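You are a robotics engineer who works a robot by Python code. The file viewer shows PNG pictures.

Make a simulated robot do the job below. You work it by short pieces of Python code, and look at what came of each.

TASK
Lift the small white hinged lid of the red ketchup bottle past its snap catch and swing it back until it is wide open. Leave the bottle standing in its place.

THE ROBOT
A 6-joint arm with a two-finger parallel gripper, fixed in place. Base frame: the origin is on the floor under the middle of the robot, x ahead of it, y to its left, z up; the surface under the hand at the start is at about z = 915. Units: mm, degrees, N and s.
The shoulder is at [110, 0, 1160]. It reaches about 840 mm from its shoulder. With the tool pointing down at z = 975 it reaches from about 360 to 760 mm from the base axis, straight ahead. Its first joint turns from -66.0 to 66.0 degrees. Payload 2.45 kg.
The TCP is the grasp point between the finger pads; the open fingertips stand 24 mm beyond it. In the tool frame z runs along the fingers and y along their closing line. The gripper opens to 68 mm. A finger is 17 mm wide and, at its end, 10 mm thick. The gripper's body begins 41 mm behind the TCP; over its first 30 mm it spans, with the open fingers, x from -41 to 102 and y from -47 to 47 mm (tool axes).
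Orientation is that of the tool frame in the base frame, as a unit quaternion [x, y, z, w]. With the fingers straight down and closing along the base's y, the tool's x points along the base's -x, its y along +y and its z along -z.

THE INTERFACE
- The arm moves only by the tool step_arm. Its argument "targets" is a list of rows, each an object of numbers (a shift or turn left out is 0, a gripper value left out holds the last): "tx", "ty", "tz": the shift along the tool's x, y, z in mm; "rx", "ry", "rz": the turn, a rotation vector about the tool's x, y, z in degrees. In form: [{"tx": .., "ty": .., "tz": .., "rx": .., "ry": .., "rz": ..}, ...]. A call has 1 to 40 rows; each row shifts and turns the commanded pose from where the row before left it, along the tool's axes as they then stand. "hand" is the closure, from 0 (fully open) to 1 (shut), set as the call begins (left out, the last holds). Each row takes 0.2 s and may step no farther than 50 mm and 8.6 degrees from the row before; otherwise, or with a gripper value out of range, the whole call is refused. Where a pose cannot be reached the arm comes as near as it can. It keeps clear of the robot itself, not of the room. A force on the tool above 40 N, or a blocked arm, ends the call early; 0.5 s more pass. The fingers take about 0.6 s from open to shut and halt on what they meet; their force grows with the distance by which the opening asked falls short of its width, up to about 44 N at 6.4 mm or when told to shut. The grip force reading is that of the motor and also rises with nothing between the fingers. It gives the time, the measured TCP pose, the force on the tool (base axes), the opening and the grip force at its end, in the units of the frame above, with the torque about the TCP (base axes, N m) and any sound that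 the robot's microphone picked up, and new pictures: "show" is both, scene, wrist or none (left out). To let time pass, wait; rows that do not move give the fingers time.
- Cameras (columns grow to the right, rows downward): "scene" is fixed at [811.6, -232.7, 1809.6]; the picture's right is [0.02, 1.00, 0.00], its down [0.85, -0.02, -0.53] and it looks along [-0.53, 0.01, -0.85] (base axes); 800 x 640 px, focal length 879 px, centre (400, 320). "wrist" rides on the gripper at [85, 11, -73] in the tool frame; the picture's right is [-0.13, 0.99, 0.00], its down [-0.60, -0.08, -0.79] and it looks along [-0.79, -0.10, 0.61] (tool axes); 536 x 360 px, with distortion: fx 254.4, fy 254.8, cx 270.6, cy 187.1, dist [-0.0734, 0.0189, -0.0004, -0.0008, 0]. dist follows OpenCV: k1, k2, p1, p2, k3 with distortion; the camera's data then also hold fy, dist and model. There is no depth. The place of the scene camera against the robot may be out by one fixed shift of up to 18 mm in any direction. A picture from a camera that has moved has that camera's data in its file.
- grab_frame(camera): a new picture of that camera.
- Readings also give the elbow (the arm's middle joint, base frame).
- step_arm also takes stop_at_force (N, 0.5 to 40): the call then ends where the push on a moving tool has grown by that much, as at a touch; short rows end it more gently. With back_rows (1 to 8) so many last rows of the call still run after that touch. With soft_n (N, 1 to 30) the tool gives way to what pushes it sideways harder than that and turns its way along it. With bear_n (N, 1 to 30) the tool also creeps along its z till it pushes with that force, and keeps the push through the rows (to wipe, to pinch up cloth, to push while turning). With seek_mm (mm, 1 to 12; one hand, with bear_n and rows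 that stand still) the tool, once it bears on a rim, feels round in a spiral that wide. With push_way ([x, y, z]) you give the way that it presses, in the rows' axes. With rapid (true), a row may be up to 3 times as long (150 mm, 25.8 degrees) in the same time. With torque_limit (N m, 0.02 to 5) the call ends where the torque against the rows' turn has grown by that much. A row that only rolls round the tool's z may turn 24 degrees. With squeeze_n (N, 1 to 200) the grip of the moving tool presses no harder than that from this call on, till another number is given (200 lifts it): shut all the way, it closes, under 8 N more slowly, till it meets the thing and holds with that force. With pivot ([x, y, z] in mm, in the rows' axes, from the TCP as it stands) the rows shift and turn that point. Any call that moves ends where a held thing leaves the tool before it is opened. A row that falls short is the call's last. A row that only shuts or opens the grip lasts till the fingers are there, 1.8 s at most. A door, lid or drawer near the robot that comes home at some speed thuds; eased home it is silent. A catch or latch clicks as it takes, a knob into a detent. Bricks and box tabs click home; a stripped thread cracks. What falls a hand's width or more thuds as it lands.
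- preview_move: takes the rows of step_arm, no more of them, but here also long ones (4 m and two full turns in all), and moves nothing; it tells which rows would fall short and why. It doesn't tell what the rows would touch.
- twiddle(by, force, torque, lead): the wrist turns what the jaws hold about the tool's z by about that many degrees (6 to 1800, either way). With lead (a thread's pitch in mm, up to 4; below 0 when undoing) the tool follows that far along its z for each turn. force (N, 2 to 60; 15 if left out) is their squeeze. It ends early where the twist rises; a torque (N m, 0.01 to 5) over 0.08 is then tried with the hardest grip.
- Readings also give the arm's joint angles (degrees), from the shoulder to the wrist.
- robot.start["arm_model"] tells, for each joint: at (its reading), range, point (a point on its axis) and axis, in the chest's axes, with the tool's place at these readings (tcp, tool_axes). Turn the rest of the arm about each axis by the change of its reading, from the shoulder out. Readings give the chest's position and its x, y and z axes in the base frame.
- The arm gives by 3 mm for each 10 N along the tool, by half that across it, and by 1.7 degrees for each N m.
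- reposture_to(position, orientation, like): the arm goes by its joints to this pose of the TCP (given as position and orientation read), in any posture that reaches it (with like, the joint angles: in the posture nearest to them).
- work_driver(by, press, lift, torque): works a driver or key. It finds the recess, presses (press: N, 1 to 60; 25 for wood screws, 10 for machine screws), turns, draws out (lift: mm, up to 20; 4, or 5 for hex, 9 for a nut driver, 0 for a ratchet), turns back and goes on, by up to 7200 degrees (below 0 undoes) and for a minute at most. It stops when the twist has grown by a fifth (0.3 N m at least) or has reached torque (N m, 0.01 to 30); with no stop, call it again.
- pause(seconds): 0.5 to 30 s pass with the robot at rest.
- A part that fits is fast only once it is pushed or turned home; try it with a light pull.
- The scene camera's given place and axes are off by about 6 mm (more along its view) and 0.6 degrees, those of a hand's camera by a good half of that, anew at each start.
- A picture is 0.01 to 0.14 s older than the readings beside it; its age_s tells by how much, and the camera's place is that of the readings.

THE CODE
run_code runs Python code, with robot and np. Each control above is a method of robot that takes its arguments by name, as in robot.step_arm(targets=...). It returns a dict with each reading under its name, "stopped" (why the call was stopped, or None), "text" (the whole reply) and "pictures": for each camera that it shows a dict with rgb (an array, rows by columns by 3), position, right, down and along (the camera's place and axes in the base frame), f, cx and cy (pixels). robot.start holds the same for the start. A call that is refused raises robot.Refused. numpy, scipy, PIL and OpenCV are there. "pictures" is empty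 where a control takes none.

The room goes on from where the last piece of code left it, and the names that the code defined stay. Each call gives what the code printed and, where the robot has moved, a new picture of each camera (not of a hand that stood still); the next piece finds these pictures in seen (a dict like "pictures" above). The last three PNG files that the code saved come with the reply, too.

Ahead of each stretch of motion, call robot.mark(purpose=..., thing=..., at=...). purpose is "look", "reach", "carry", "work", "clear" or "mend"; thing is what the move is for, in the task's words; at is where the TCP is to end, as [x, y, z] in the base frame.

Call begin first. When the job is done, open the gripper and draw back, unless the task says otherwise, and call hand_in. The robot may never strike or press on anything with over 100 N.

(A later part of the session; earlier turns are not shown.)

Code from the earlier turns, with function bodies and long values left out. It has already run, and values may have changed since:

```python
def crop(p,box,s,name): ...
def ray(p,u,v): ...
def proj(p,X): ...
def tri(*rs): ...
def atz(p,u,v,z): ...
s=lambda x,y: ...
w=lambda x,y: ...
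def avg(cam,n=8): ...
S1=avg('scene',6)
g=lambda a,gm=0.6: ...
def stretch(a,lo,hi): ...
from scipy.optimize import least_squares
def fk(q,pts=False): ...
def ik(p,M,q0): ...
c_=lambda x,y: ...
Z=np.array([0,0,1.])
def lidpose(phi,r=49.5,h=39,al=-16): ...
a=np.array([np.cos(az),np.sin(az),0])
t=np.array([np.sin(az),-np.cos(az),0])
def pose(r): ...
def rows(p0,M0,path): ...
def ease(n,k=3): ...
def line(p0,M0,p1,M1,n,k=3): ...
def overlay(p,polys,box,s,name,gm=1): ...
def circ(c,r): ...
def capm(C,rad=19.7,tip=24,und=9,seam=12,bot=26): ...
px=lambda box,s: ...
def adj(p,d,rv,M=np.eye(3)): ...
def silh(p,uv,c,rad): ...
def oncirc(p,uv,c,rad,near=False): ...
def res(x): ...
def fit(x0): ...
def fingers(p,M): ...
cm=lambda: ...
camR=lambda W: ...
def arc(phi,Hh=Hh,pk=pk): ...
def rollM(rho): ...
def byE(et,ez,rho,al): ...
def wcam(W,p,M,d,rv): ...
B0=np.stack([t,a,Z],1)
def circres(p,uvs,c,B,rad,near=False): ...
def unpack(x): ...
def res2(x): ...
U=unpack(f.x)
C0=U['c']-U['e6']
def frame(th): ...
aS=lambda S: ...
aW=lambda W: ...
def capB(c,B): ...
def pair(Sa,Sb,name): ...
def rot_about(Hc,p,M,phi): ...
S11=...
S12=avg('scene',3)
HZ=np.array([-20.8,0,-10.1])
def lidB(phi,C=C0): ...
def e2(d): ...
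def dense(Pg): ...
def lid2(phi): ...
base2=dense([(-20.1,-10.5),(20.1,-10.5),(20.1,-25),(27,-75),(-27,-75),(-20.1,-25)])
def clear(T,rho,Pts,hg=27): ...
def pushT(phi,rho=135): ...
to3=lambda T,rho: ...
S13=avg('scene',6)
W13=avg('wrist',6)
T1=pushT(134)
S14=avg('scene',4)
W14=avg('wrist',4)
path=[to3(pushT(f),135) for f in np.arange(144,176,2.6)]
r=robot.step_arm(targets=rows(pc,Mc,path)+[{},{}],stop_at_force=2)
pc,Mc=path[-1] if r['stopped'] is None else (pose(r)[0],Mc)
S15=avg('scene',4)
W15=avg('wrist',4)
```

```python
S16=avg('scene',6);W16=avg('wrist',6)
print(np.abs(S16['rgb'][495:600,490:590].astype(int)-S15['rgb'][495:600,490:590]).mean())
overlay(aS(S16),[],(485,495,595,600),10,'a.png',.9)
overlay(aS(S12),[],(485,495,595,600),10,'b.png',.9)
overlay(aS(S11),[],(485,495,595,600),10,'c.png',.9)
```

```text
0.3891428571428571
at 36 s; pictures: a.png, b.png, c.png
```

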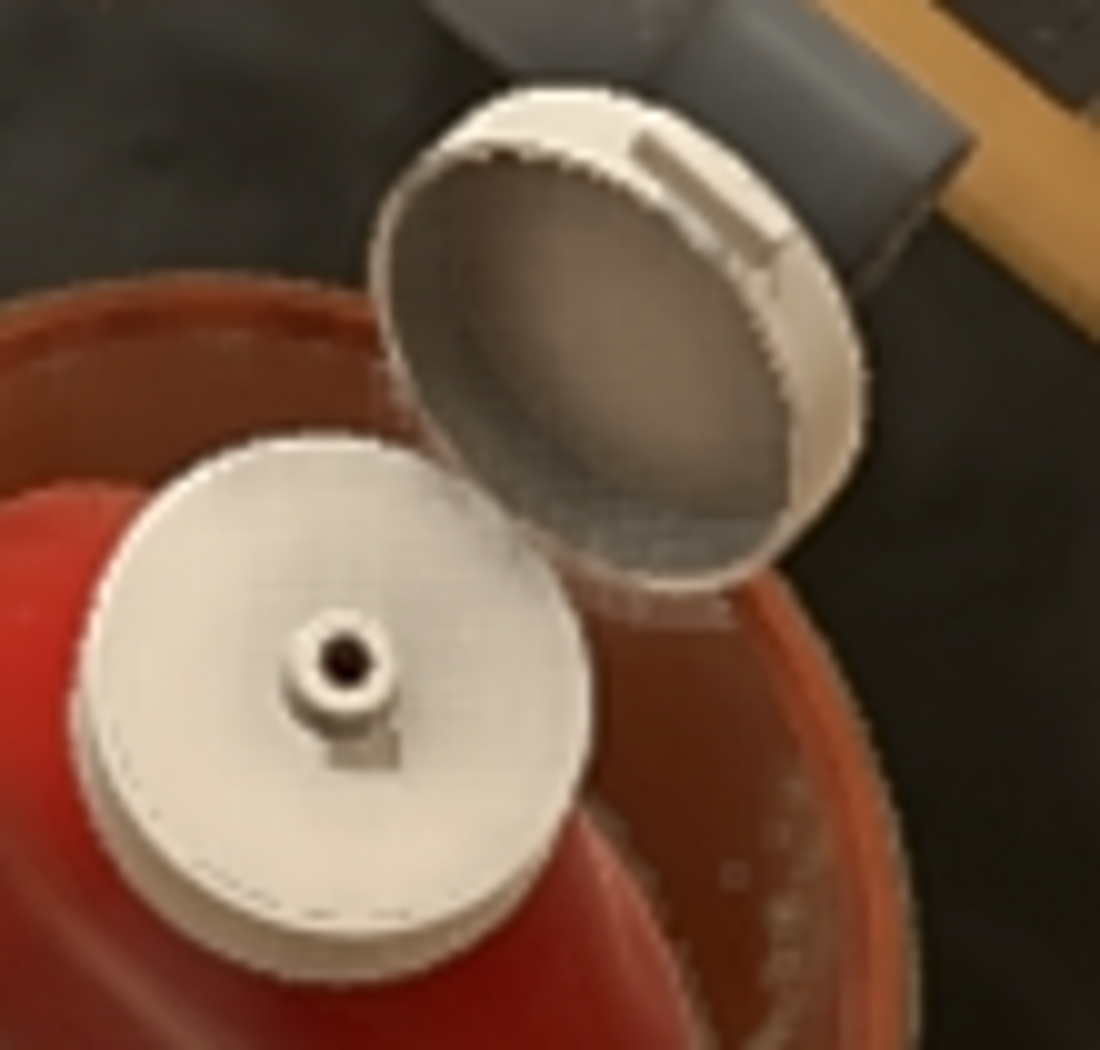

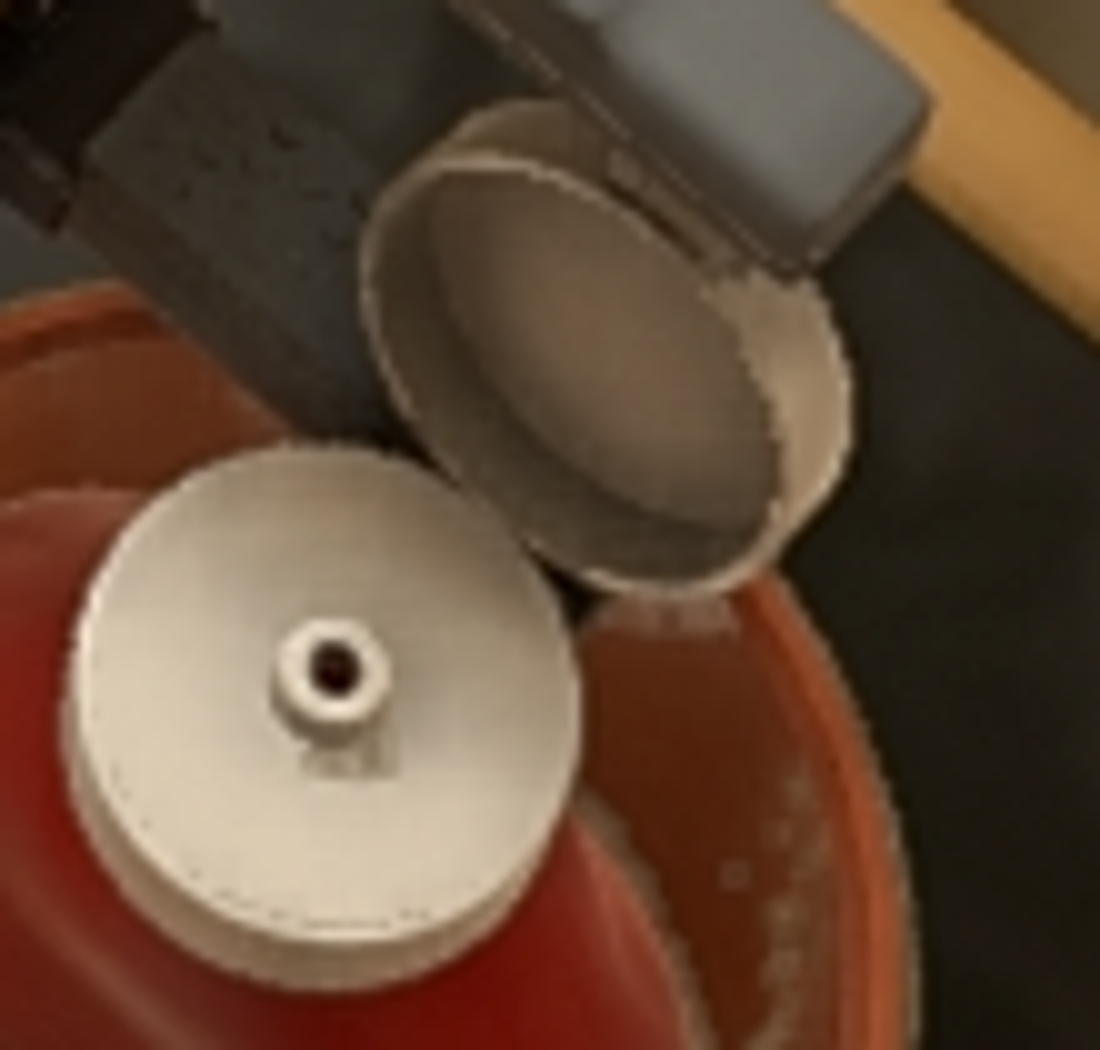

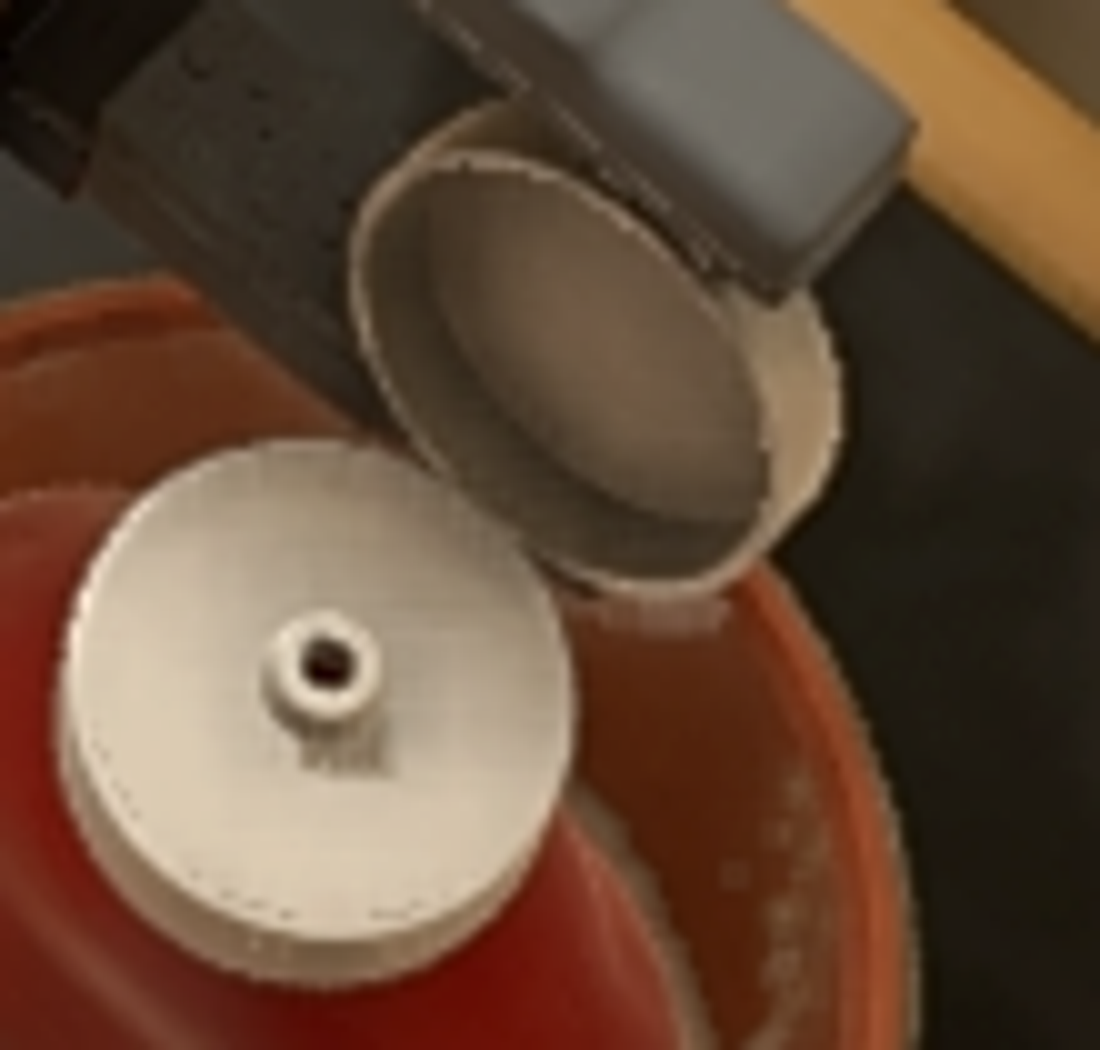

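```python
h2=np.array([-21.8,-10.1])
seq=[((-80.5,-12),135),((-83,-4),137),((-84,6),140),((-83,16),143),((-77,22),146),((-68,22.5),149),((-59,21.5),150),((-50,19),150),((-44.5,14),150),((-44,8.5),150)]
for T,rho in seq: print(T,rho,clear(np.array(T),rho,lid2(110)),clear(np.array(T),rho,lid2(110),30),clear(np.array(T),rho,base2))
for f in (104,110,120,130,143): print(f,pushT(f,150).round(1),clear(pushT(f,150),150,lid2(max(f,110))),clear(pushT(f,150),150,base2))
```

```text
(-80.5, -12) 135 [np.float64(5.0), np.float64(66.6)] [np.float64(2.2), np.float64(69.4)] [np.float64(33.3), np.float64(71.1)]
(-83, -4) 137 [np.float64(4.9), np.float64(65.5)] [np.float64(2.3), np.float64(68.2)] [np.float64(41.9), np.float64(73.8)]
(-84, 6) 140 [np.float64(9.1), np.float64(62.0)] [np.float64(9.1), np.float64(64.6)] [np.float64(51.1), np.float64(74.7)]
(-83, 16) 143 [np.float64(16.3), np.float64(56.5)] [np.float64(16.3), np.float64(59.0)] [np.float64(58.6), np.float64(72.4)]
(-77, 22) 146 [np.float64(17.1), np.float64(47.6)] [np.float64(17.4), np.float64(50.1)] [np.float64(61.0), np.float64(65.2)]
(-68, 22.5) 149 [np.float64(12.8), np.float64(37.8)] [np.float64(14.6), np.float64(40.1)] [np.float64(58.2), np.float64(54.8)]
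(-59, 21.5) 150 [np.float64(9.9), np.float64(29.3)] [np.float64(12.6), np.float64(31.6)] [np.float64(54.2), np.float64(45.3)]
(-50, 19) 150 [np.float64(11.1), np.float64(21.7)] [np.float64(14.1), np.float64(24.0)] [np.float64(49.5), np.float64(36.1)]
(-44.5, 14) 150 [np.float64(9.5), np.float64(18.2)] [np.float64(12.5), np.float64(20.5)] [np.float64(43.8), np.float64(30.5)]
(-44, 8.5) 150 [np.float64(5.0), np.float64(19.6)] [np.float64(8.0), np.float64(22.0)] [np.float64(38.3), np.float64(30.0)]
104 [-44.6   6.3] [np.float64(2.8), np.float64(20.9)] [np.float64(36.1), np.float64(30.6)]
110 [-48.7   5.1] [np.float64(-0.3), np.float64(25.2)] [np.float64(35.6), np.float64(34.7)]
120 [-55.2   2.2] [np.float64(-0.0), np.float64(31.8)] [np.float64(34.9), np.float64(40.8)]
130 [-61.1  -1.8] [np.float64(-0.0), np.float64(37.1)] [np.float64(34.4), np.float64(46.1)]
143 [-67.5  -8.4] [np.float64(-0.0), np.float64(41.8)] [np.float64(34.0), np.float64(51.6)]
at 36 s; pictures: none, as the robot has not moved
```

```python
seq=[((-80.5,-12),135),((-82.5,-4),137),((-81,6),140),((-76,13),144),((-67,16.5),148),((-58,16),150),((-52,12),150),((-49.5,7.5),150)]
for T,rho in seq: print(T,rho,clear(np.array(T),rho,lid2(110)),clear(np.array(T),rho,lid2(110),30))
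seq+=[(pushT(f,150),150) for f in (114,119,124,129,134,138,141,143)]
path=[to3(*k) for k in seq]
robot.mark(purpose="mend",thing="white hinged lid of the ketchup bottle",at=path[-1][0].round(1).tolist())
r=robot.step_arm(targets=rows(pc,Mc,path)+[{},{},{}]);print(r['text']);pc,Mc=path[-1];print(pc)
S17=avg('scene',4);W17=avg('wrist',4)
C1=C0-t
overlay(aW(W17),lidB(143,C1),(230,90,420,260),5,'a.png',.9)
pair(S16,S17,'c.png')
```

```text
(-80.5, -12) 135 [np.float64(5.0), np.float64(66.6)] [np.float64(2.2), np.float64(69.4)]
(-82.5, -4) 137 [np.float64(4.5), np.float64(65.1)] [np.float64(1.8), np.float64(67.7)]
(-81, 6) 140 [np.float64(6.8), np.float64(59.2)] [np.float64(6.8), np.float64(61.8)]
(-76, 13) 144 [np.float64(9.4), np.float64(50.6)] [np.float64(9.7), np.float64(53.0)]
(-67, 16.5) 148 [np.float64(6.8), np.float64(39.3)] [np.float64(8.1), np.float64(41.7)]
(-58, 16) 150 [np.float64(4.6), np.float64(30.2)] [np.float64(7.5), np.float64(32.5)]
(-52, 12) 150 [np.float64(4.0), np.float64(25.9)] [np.float64(7.0), np.float64(28.2)]
(-49.5, 7.5) 150 [np.float64(1.3), np.float64(25.1)] [np.float64(4.3), np.float64(27.4)]
clock: 40.2
position: [538.8, -102.9, 1118.7]
orientation: [0.43, 0.563, 0.7, 0.092]
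contact_force: [-0.2, -0.8, 1.1]
mean force: [-0.42, 0.08, -0.14]
torque: [0.0, -0.01, 0.01]
width: 54.0
gripper_force: 0.1
joint angles: [37.0, 32.9, 0.0, 119.6, 96.9, 86.2, -32.9]
elbow: [267.6, -120.1, 1409.9]
joints allow a turn about the tool's z of: [200.0, -140.0]
chest position: [110.8, 0.5, 1159.0]
chest axes: [[1.0, 0.0, 0.0], [0.0, 1.0, 0.0], [0.0, 0.0, 1.0]]
[ 538.13044794 -101.97215203 1118.33367019]
at 40 s; pictures: scene, wrist, a.png, c.png
```

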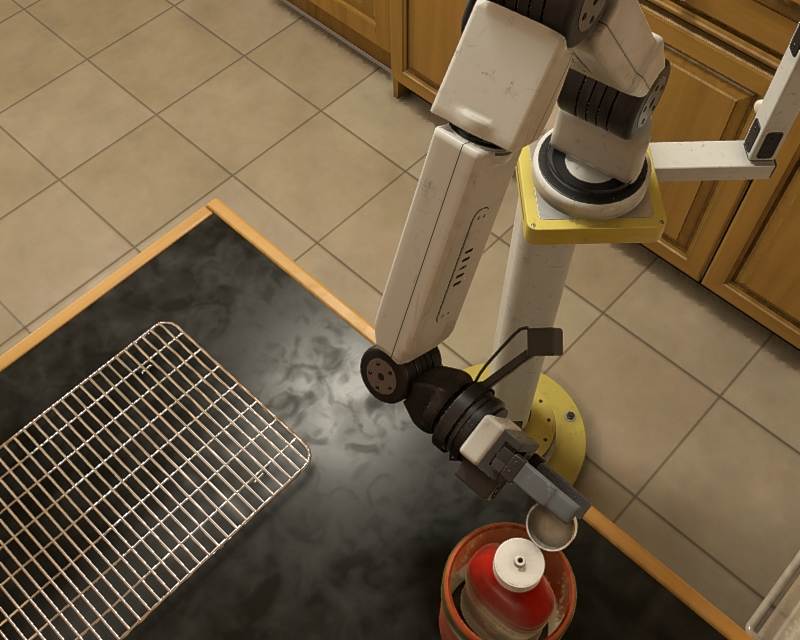

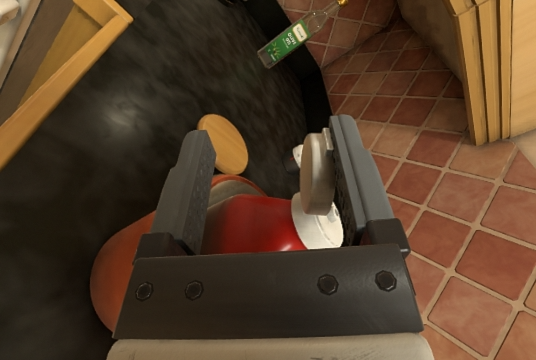

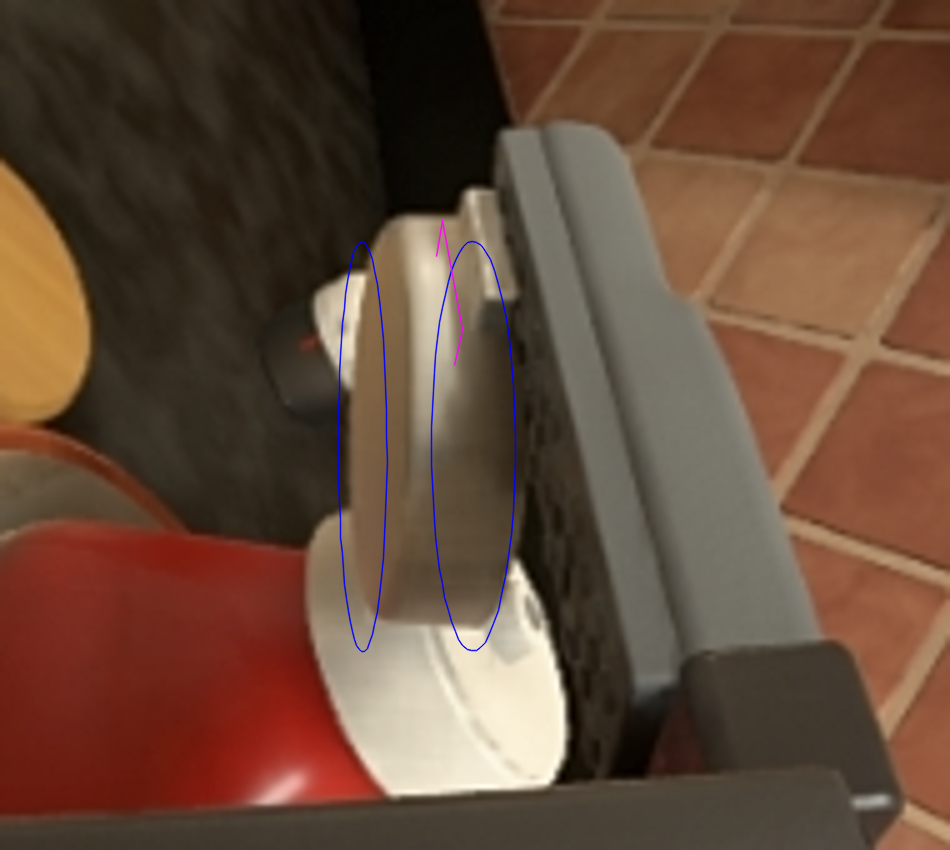

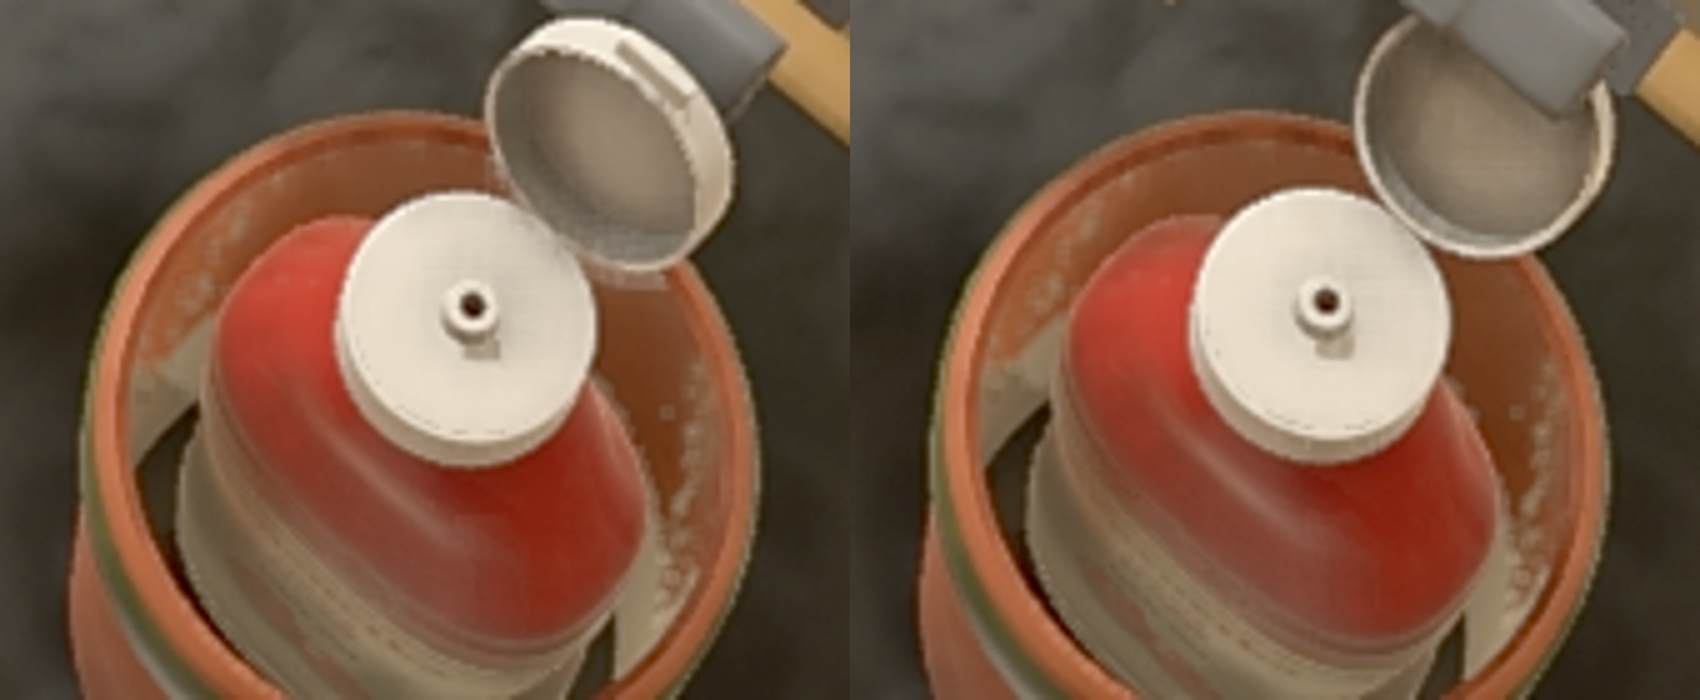

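```python
path=[to3(pushT(f,150),150) for f in (141,138)]
robot.mark(purpose="clear",thing="white hinged lid of the ketchup bottle",at=path[-1][0].round(1).tolist())
r=robot.step_arm(targets=rows(pc,Mc,path),hand=0);print(r['text']);pc,Mc=path[-1]
S18=avg('scene',4);W18=avg('wrist',4)
overlay(aW(W18),lidB(137,C1),(230,90,420,260),5,'a.png',.9)
pair(S17,S18,'c.png')
```

```text
clock: 40.9
position: [538.8, -103.6, 1121.3]
orientation: [0.43, 0.563, 0.7, 0.092]
contact_force: [0.8, 0.6, -0.8]
torque: [-0.02, 0.02, 0.03]
width: 67.7
gripper_force: 0.1
joint angles: [37.0, 32.6, 0.0, 119.3, 96.9, 86.1, -32.2]
elbow: [264.7, -117.2, 1410.9]
joints allow a turn about the tool's z of: [200.0, -140.0]
chest position: [110.8, 0.5, 1159.0]
chest axes: [[1.0, 0.0, 0.0], [0.0, 1.0, 0.0], [0.0, 0.0, 1.0]]
at 41 s; pictures: scene, wrist, a.png, c.png
```

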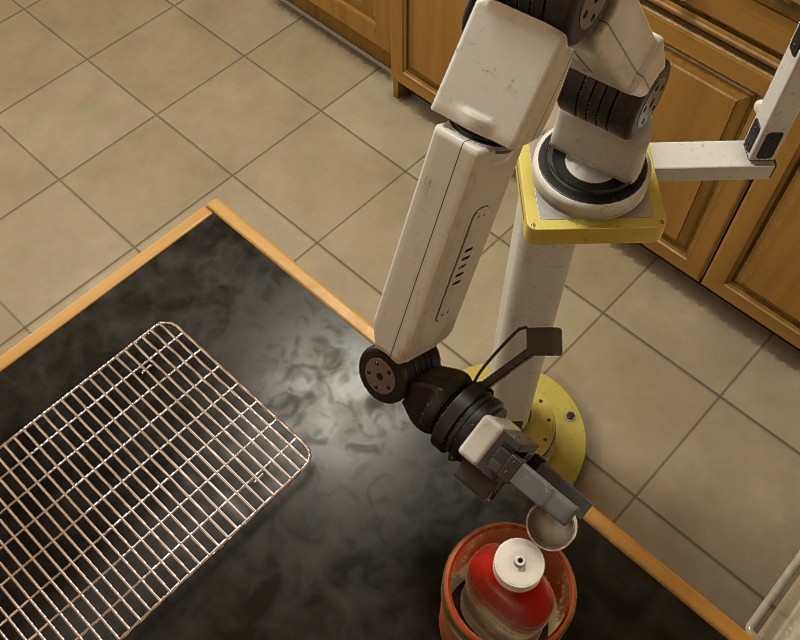

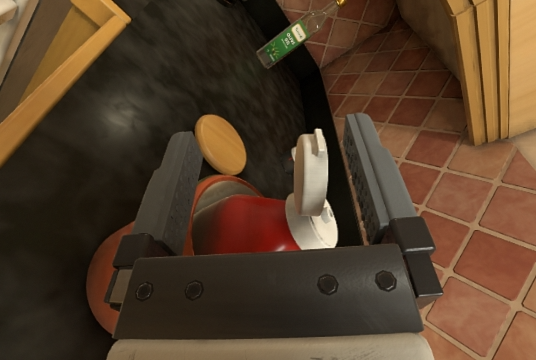

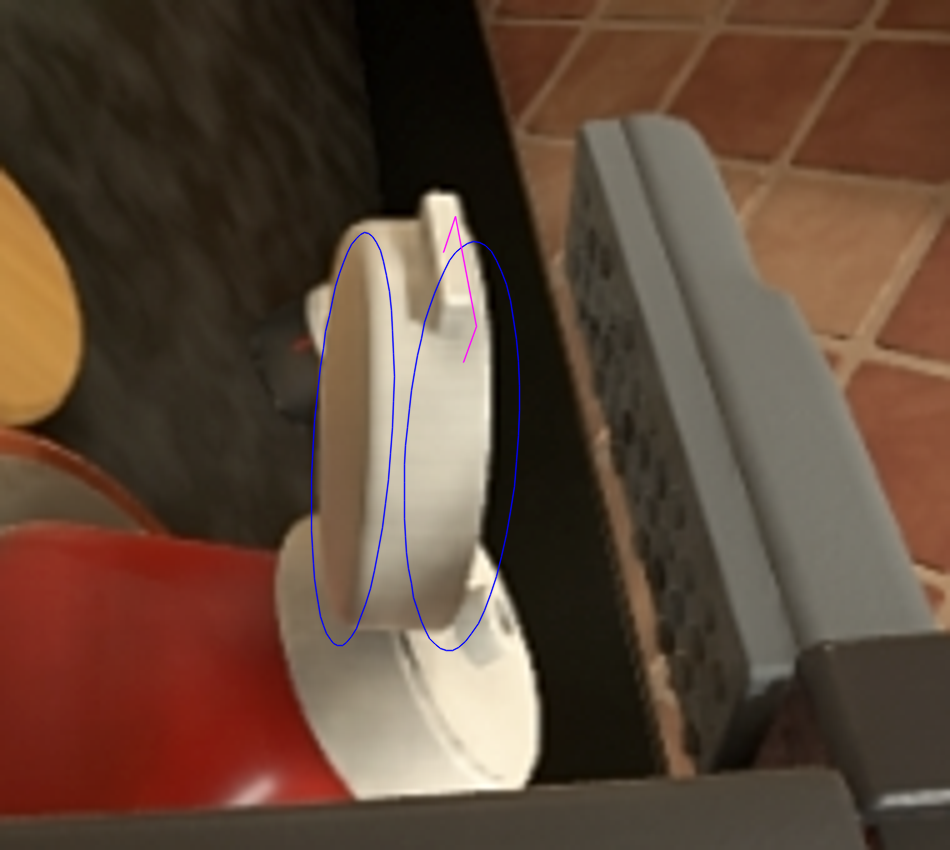

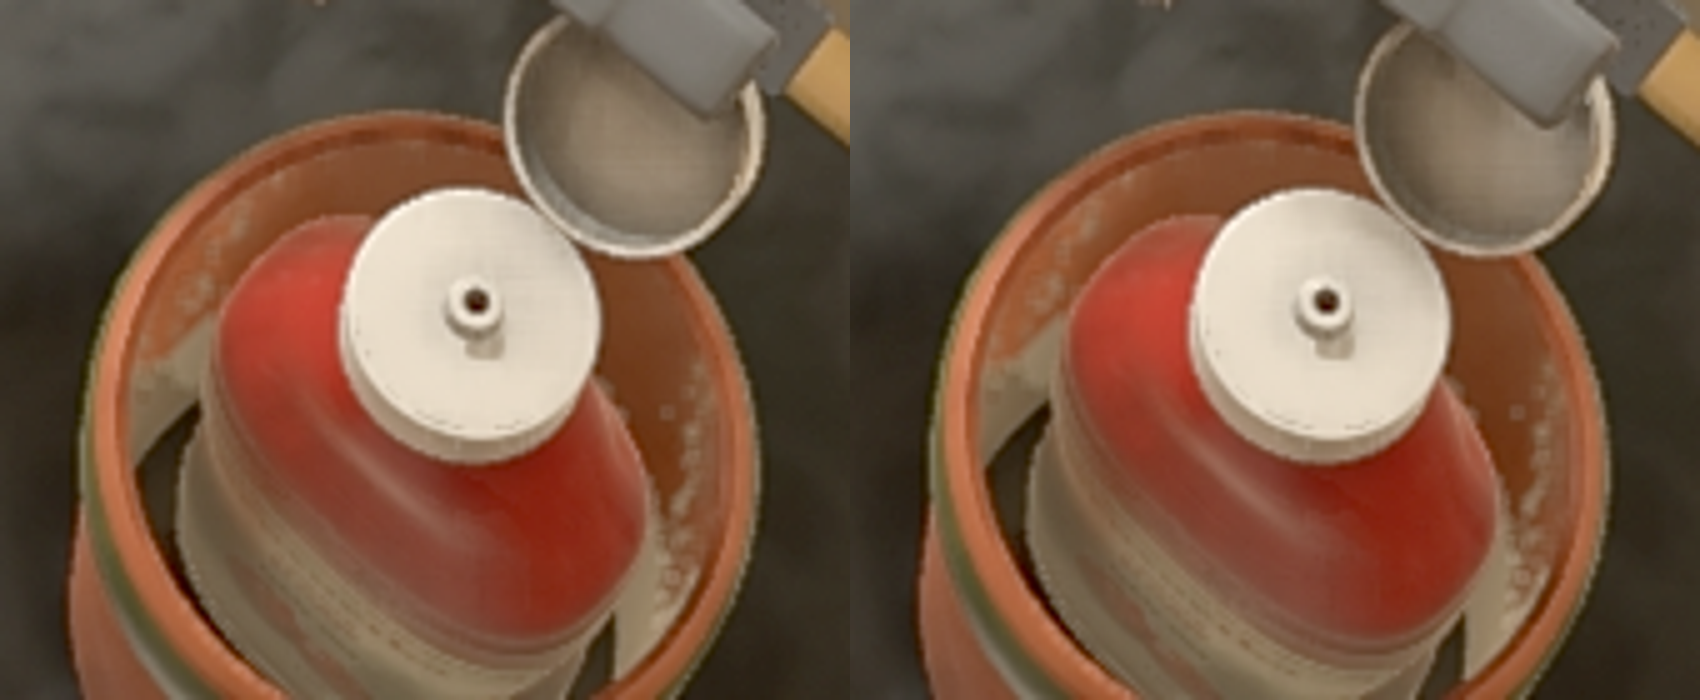

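```python
sp=lambda x,y:px((425,500),5)(x-850,y);w8=px((230,90),5)
def r3_(x):
    Cc=C0+x[0]*t+x[1]*a;B=frame(x[2]);c=Cc+B0@HZ-B@HZ;S=aS(S18);Wd=wcam(W18,pc+x[3:6],Mc,U['wd'],U['wr']);o=[]
    o.extend(circres(S,[sp(*q) for q in [(1322,187),(1451,318),(1330,440),(1197,310)]],Cc-10.5*Z,B0,20)/.4)
    o.extend(circres(S,[sp(*q) for q in [(1354,120),(1490,257),(1385,200),(1400,28),(1560,232)]],c-10.2*B[:,2],B,19.8)/.4)
    for loc,q in [((23.3,6.7,-5.9),(428,192)),((23.3,6.7,-8.4),(457,192)),((23.3,-6.7,-5.9),(446,305)),((23.3,-6.7,-8.4),(477,304))]:
        o.extend((proj(Wd,c+B@loc)[0]-w8(*q))/.6)
    o.extend(circres(Wd,[w8(*q) for q in [(276,580),(290,680),(340,775),(300,520)]],Cc-24.2*Z,B0,19.9)/.6)
    o.extend(circres(Wd,[w8(*q) for q in [(541,720),(520,615),(420,700)]],Cc-10.9*Z,B0,19.8)/.8)
    o.extend(x[3:6]/1.5);return np.array(o)
f=least_squares(r3_,np.array([-2,0,140,0,0,0.]));print(f.x.round(1),f.fun.round(1))
pe=pc-110*a+60*Z
path=[(pc-110*a*u+60*Z*max(0,(u-.35)/.65)**1.5,Mc) for u in ease(9,3)]
print(robot.preview_move(targets=rows(pc,Mc,path))['text'])
```

```text
[ -1.6   0.5 137.1   2.9  -1.8   0.5] [-4.  -0.8  2.6  0.5  2.4  2.8  2.1 -2.   1.7 -0.1  0.  -0.3  0.8  0.3
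 -1.1  0.2  0.  -0.5 -1.1 -0.2 -0.6 -1.1 -2.  -0.1  1.9 -1.2  0.3]
every row is in reach
at 41 s; pictures: scene, wrist
```

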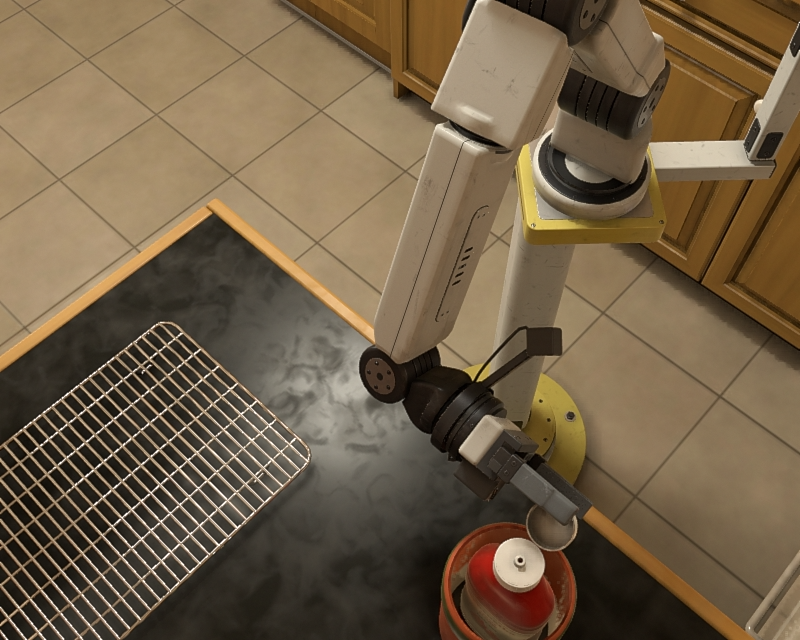

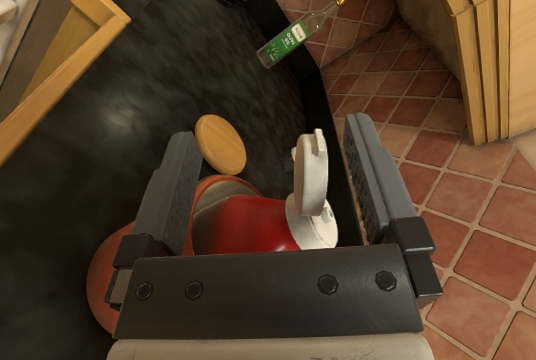

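```python
robot.mark(purpose="clear",thing="ketchup bottle",at=path[-1][0].round(1).tolist())
r=robot.step_arm(targets=rows(pc,Mc,path));print(r['text']);pc,Mc=path[-1]
S19=avg('scene',4);W19=avg('wrist',4)
box=(425,490,595,630);pair(S1,S19,'a.png');pair(S18,S19,'b.png')
```

```text
clock: 43.2
position: [461.2, -180.6, 1180.9]
orientation: [0.43, 0.563, 0.7, 0.091]
contact_force: [0.6, 1.0, 0.0]
torque: [0.01, 0.02, -0.02]
width: 67.7
gripper_force: 0.0
joint angles: [53.5, 23.4, 0.0, 119.6, 83.0, 95.0, -23.4]
elbow: [199.6, -121.5, 1440.6]
joints allow a turn about the tool's z of: [190.0, -140.0]
chest position: [110.8, 0.5, 1159.0]
chest axes: [[1.0, 0.0, 0.0], [0.0, 1.0, 0.0], [0.0, 0.0, 1.0]]
at 43 s; pictures: scene, wrist, a.png, b.png
```

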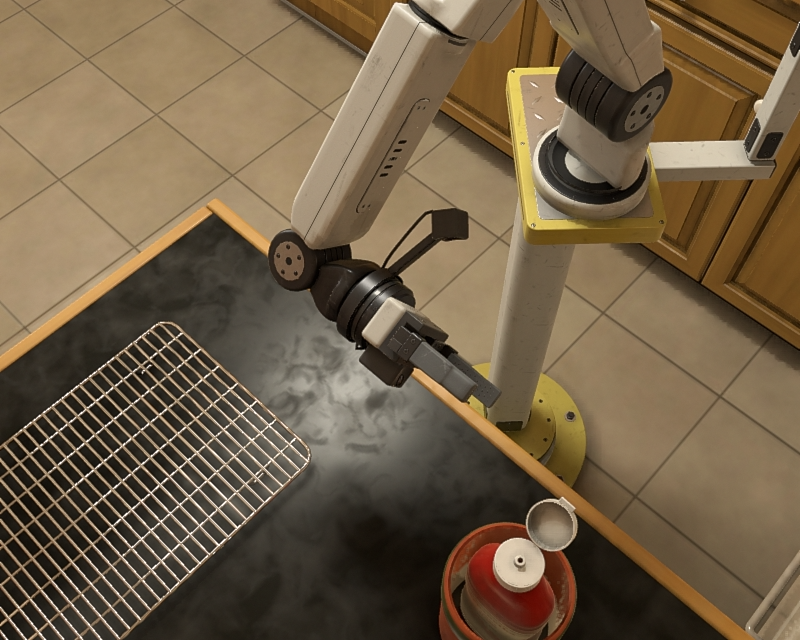

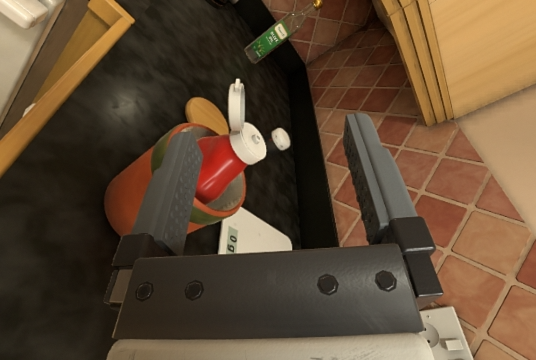

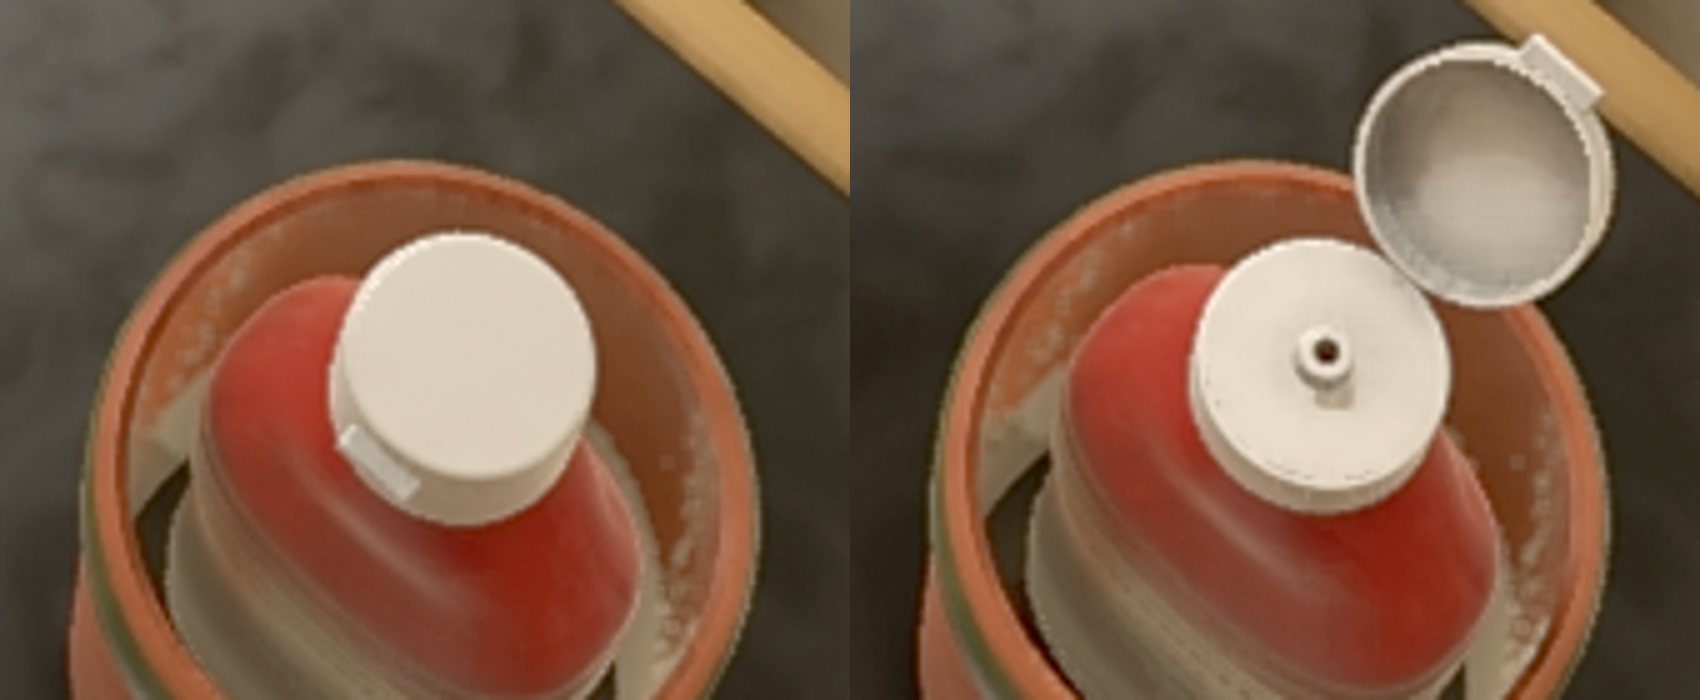

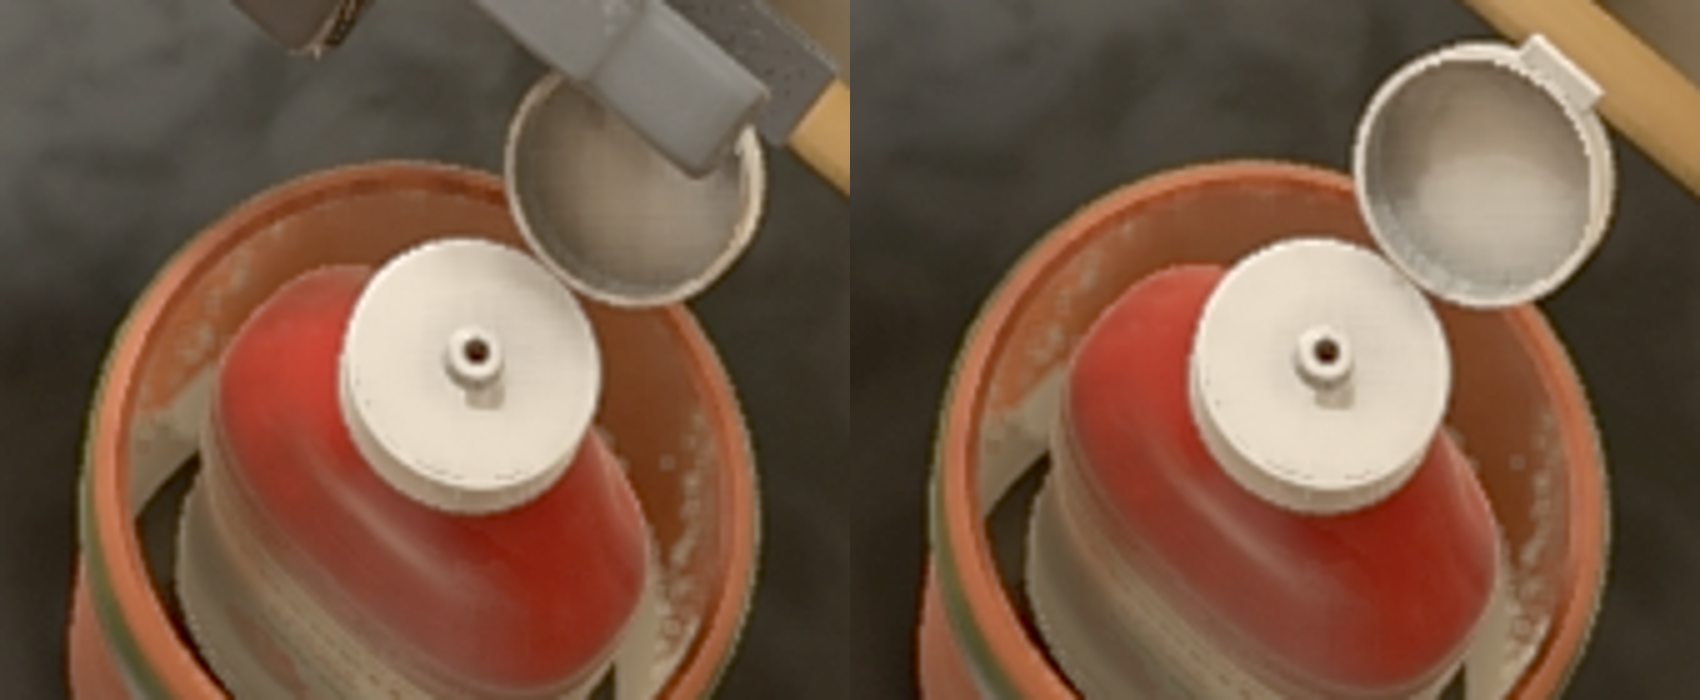

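Request:
hand_in()

```text
Handed in.
```

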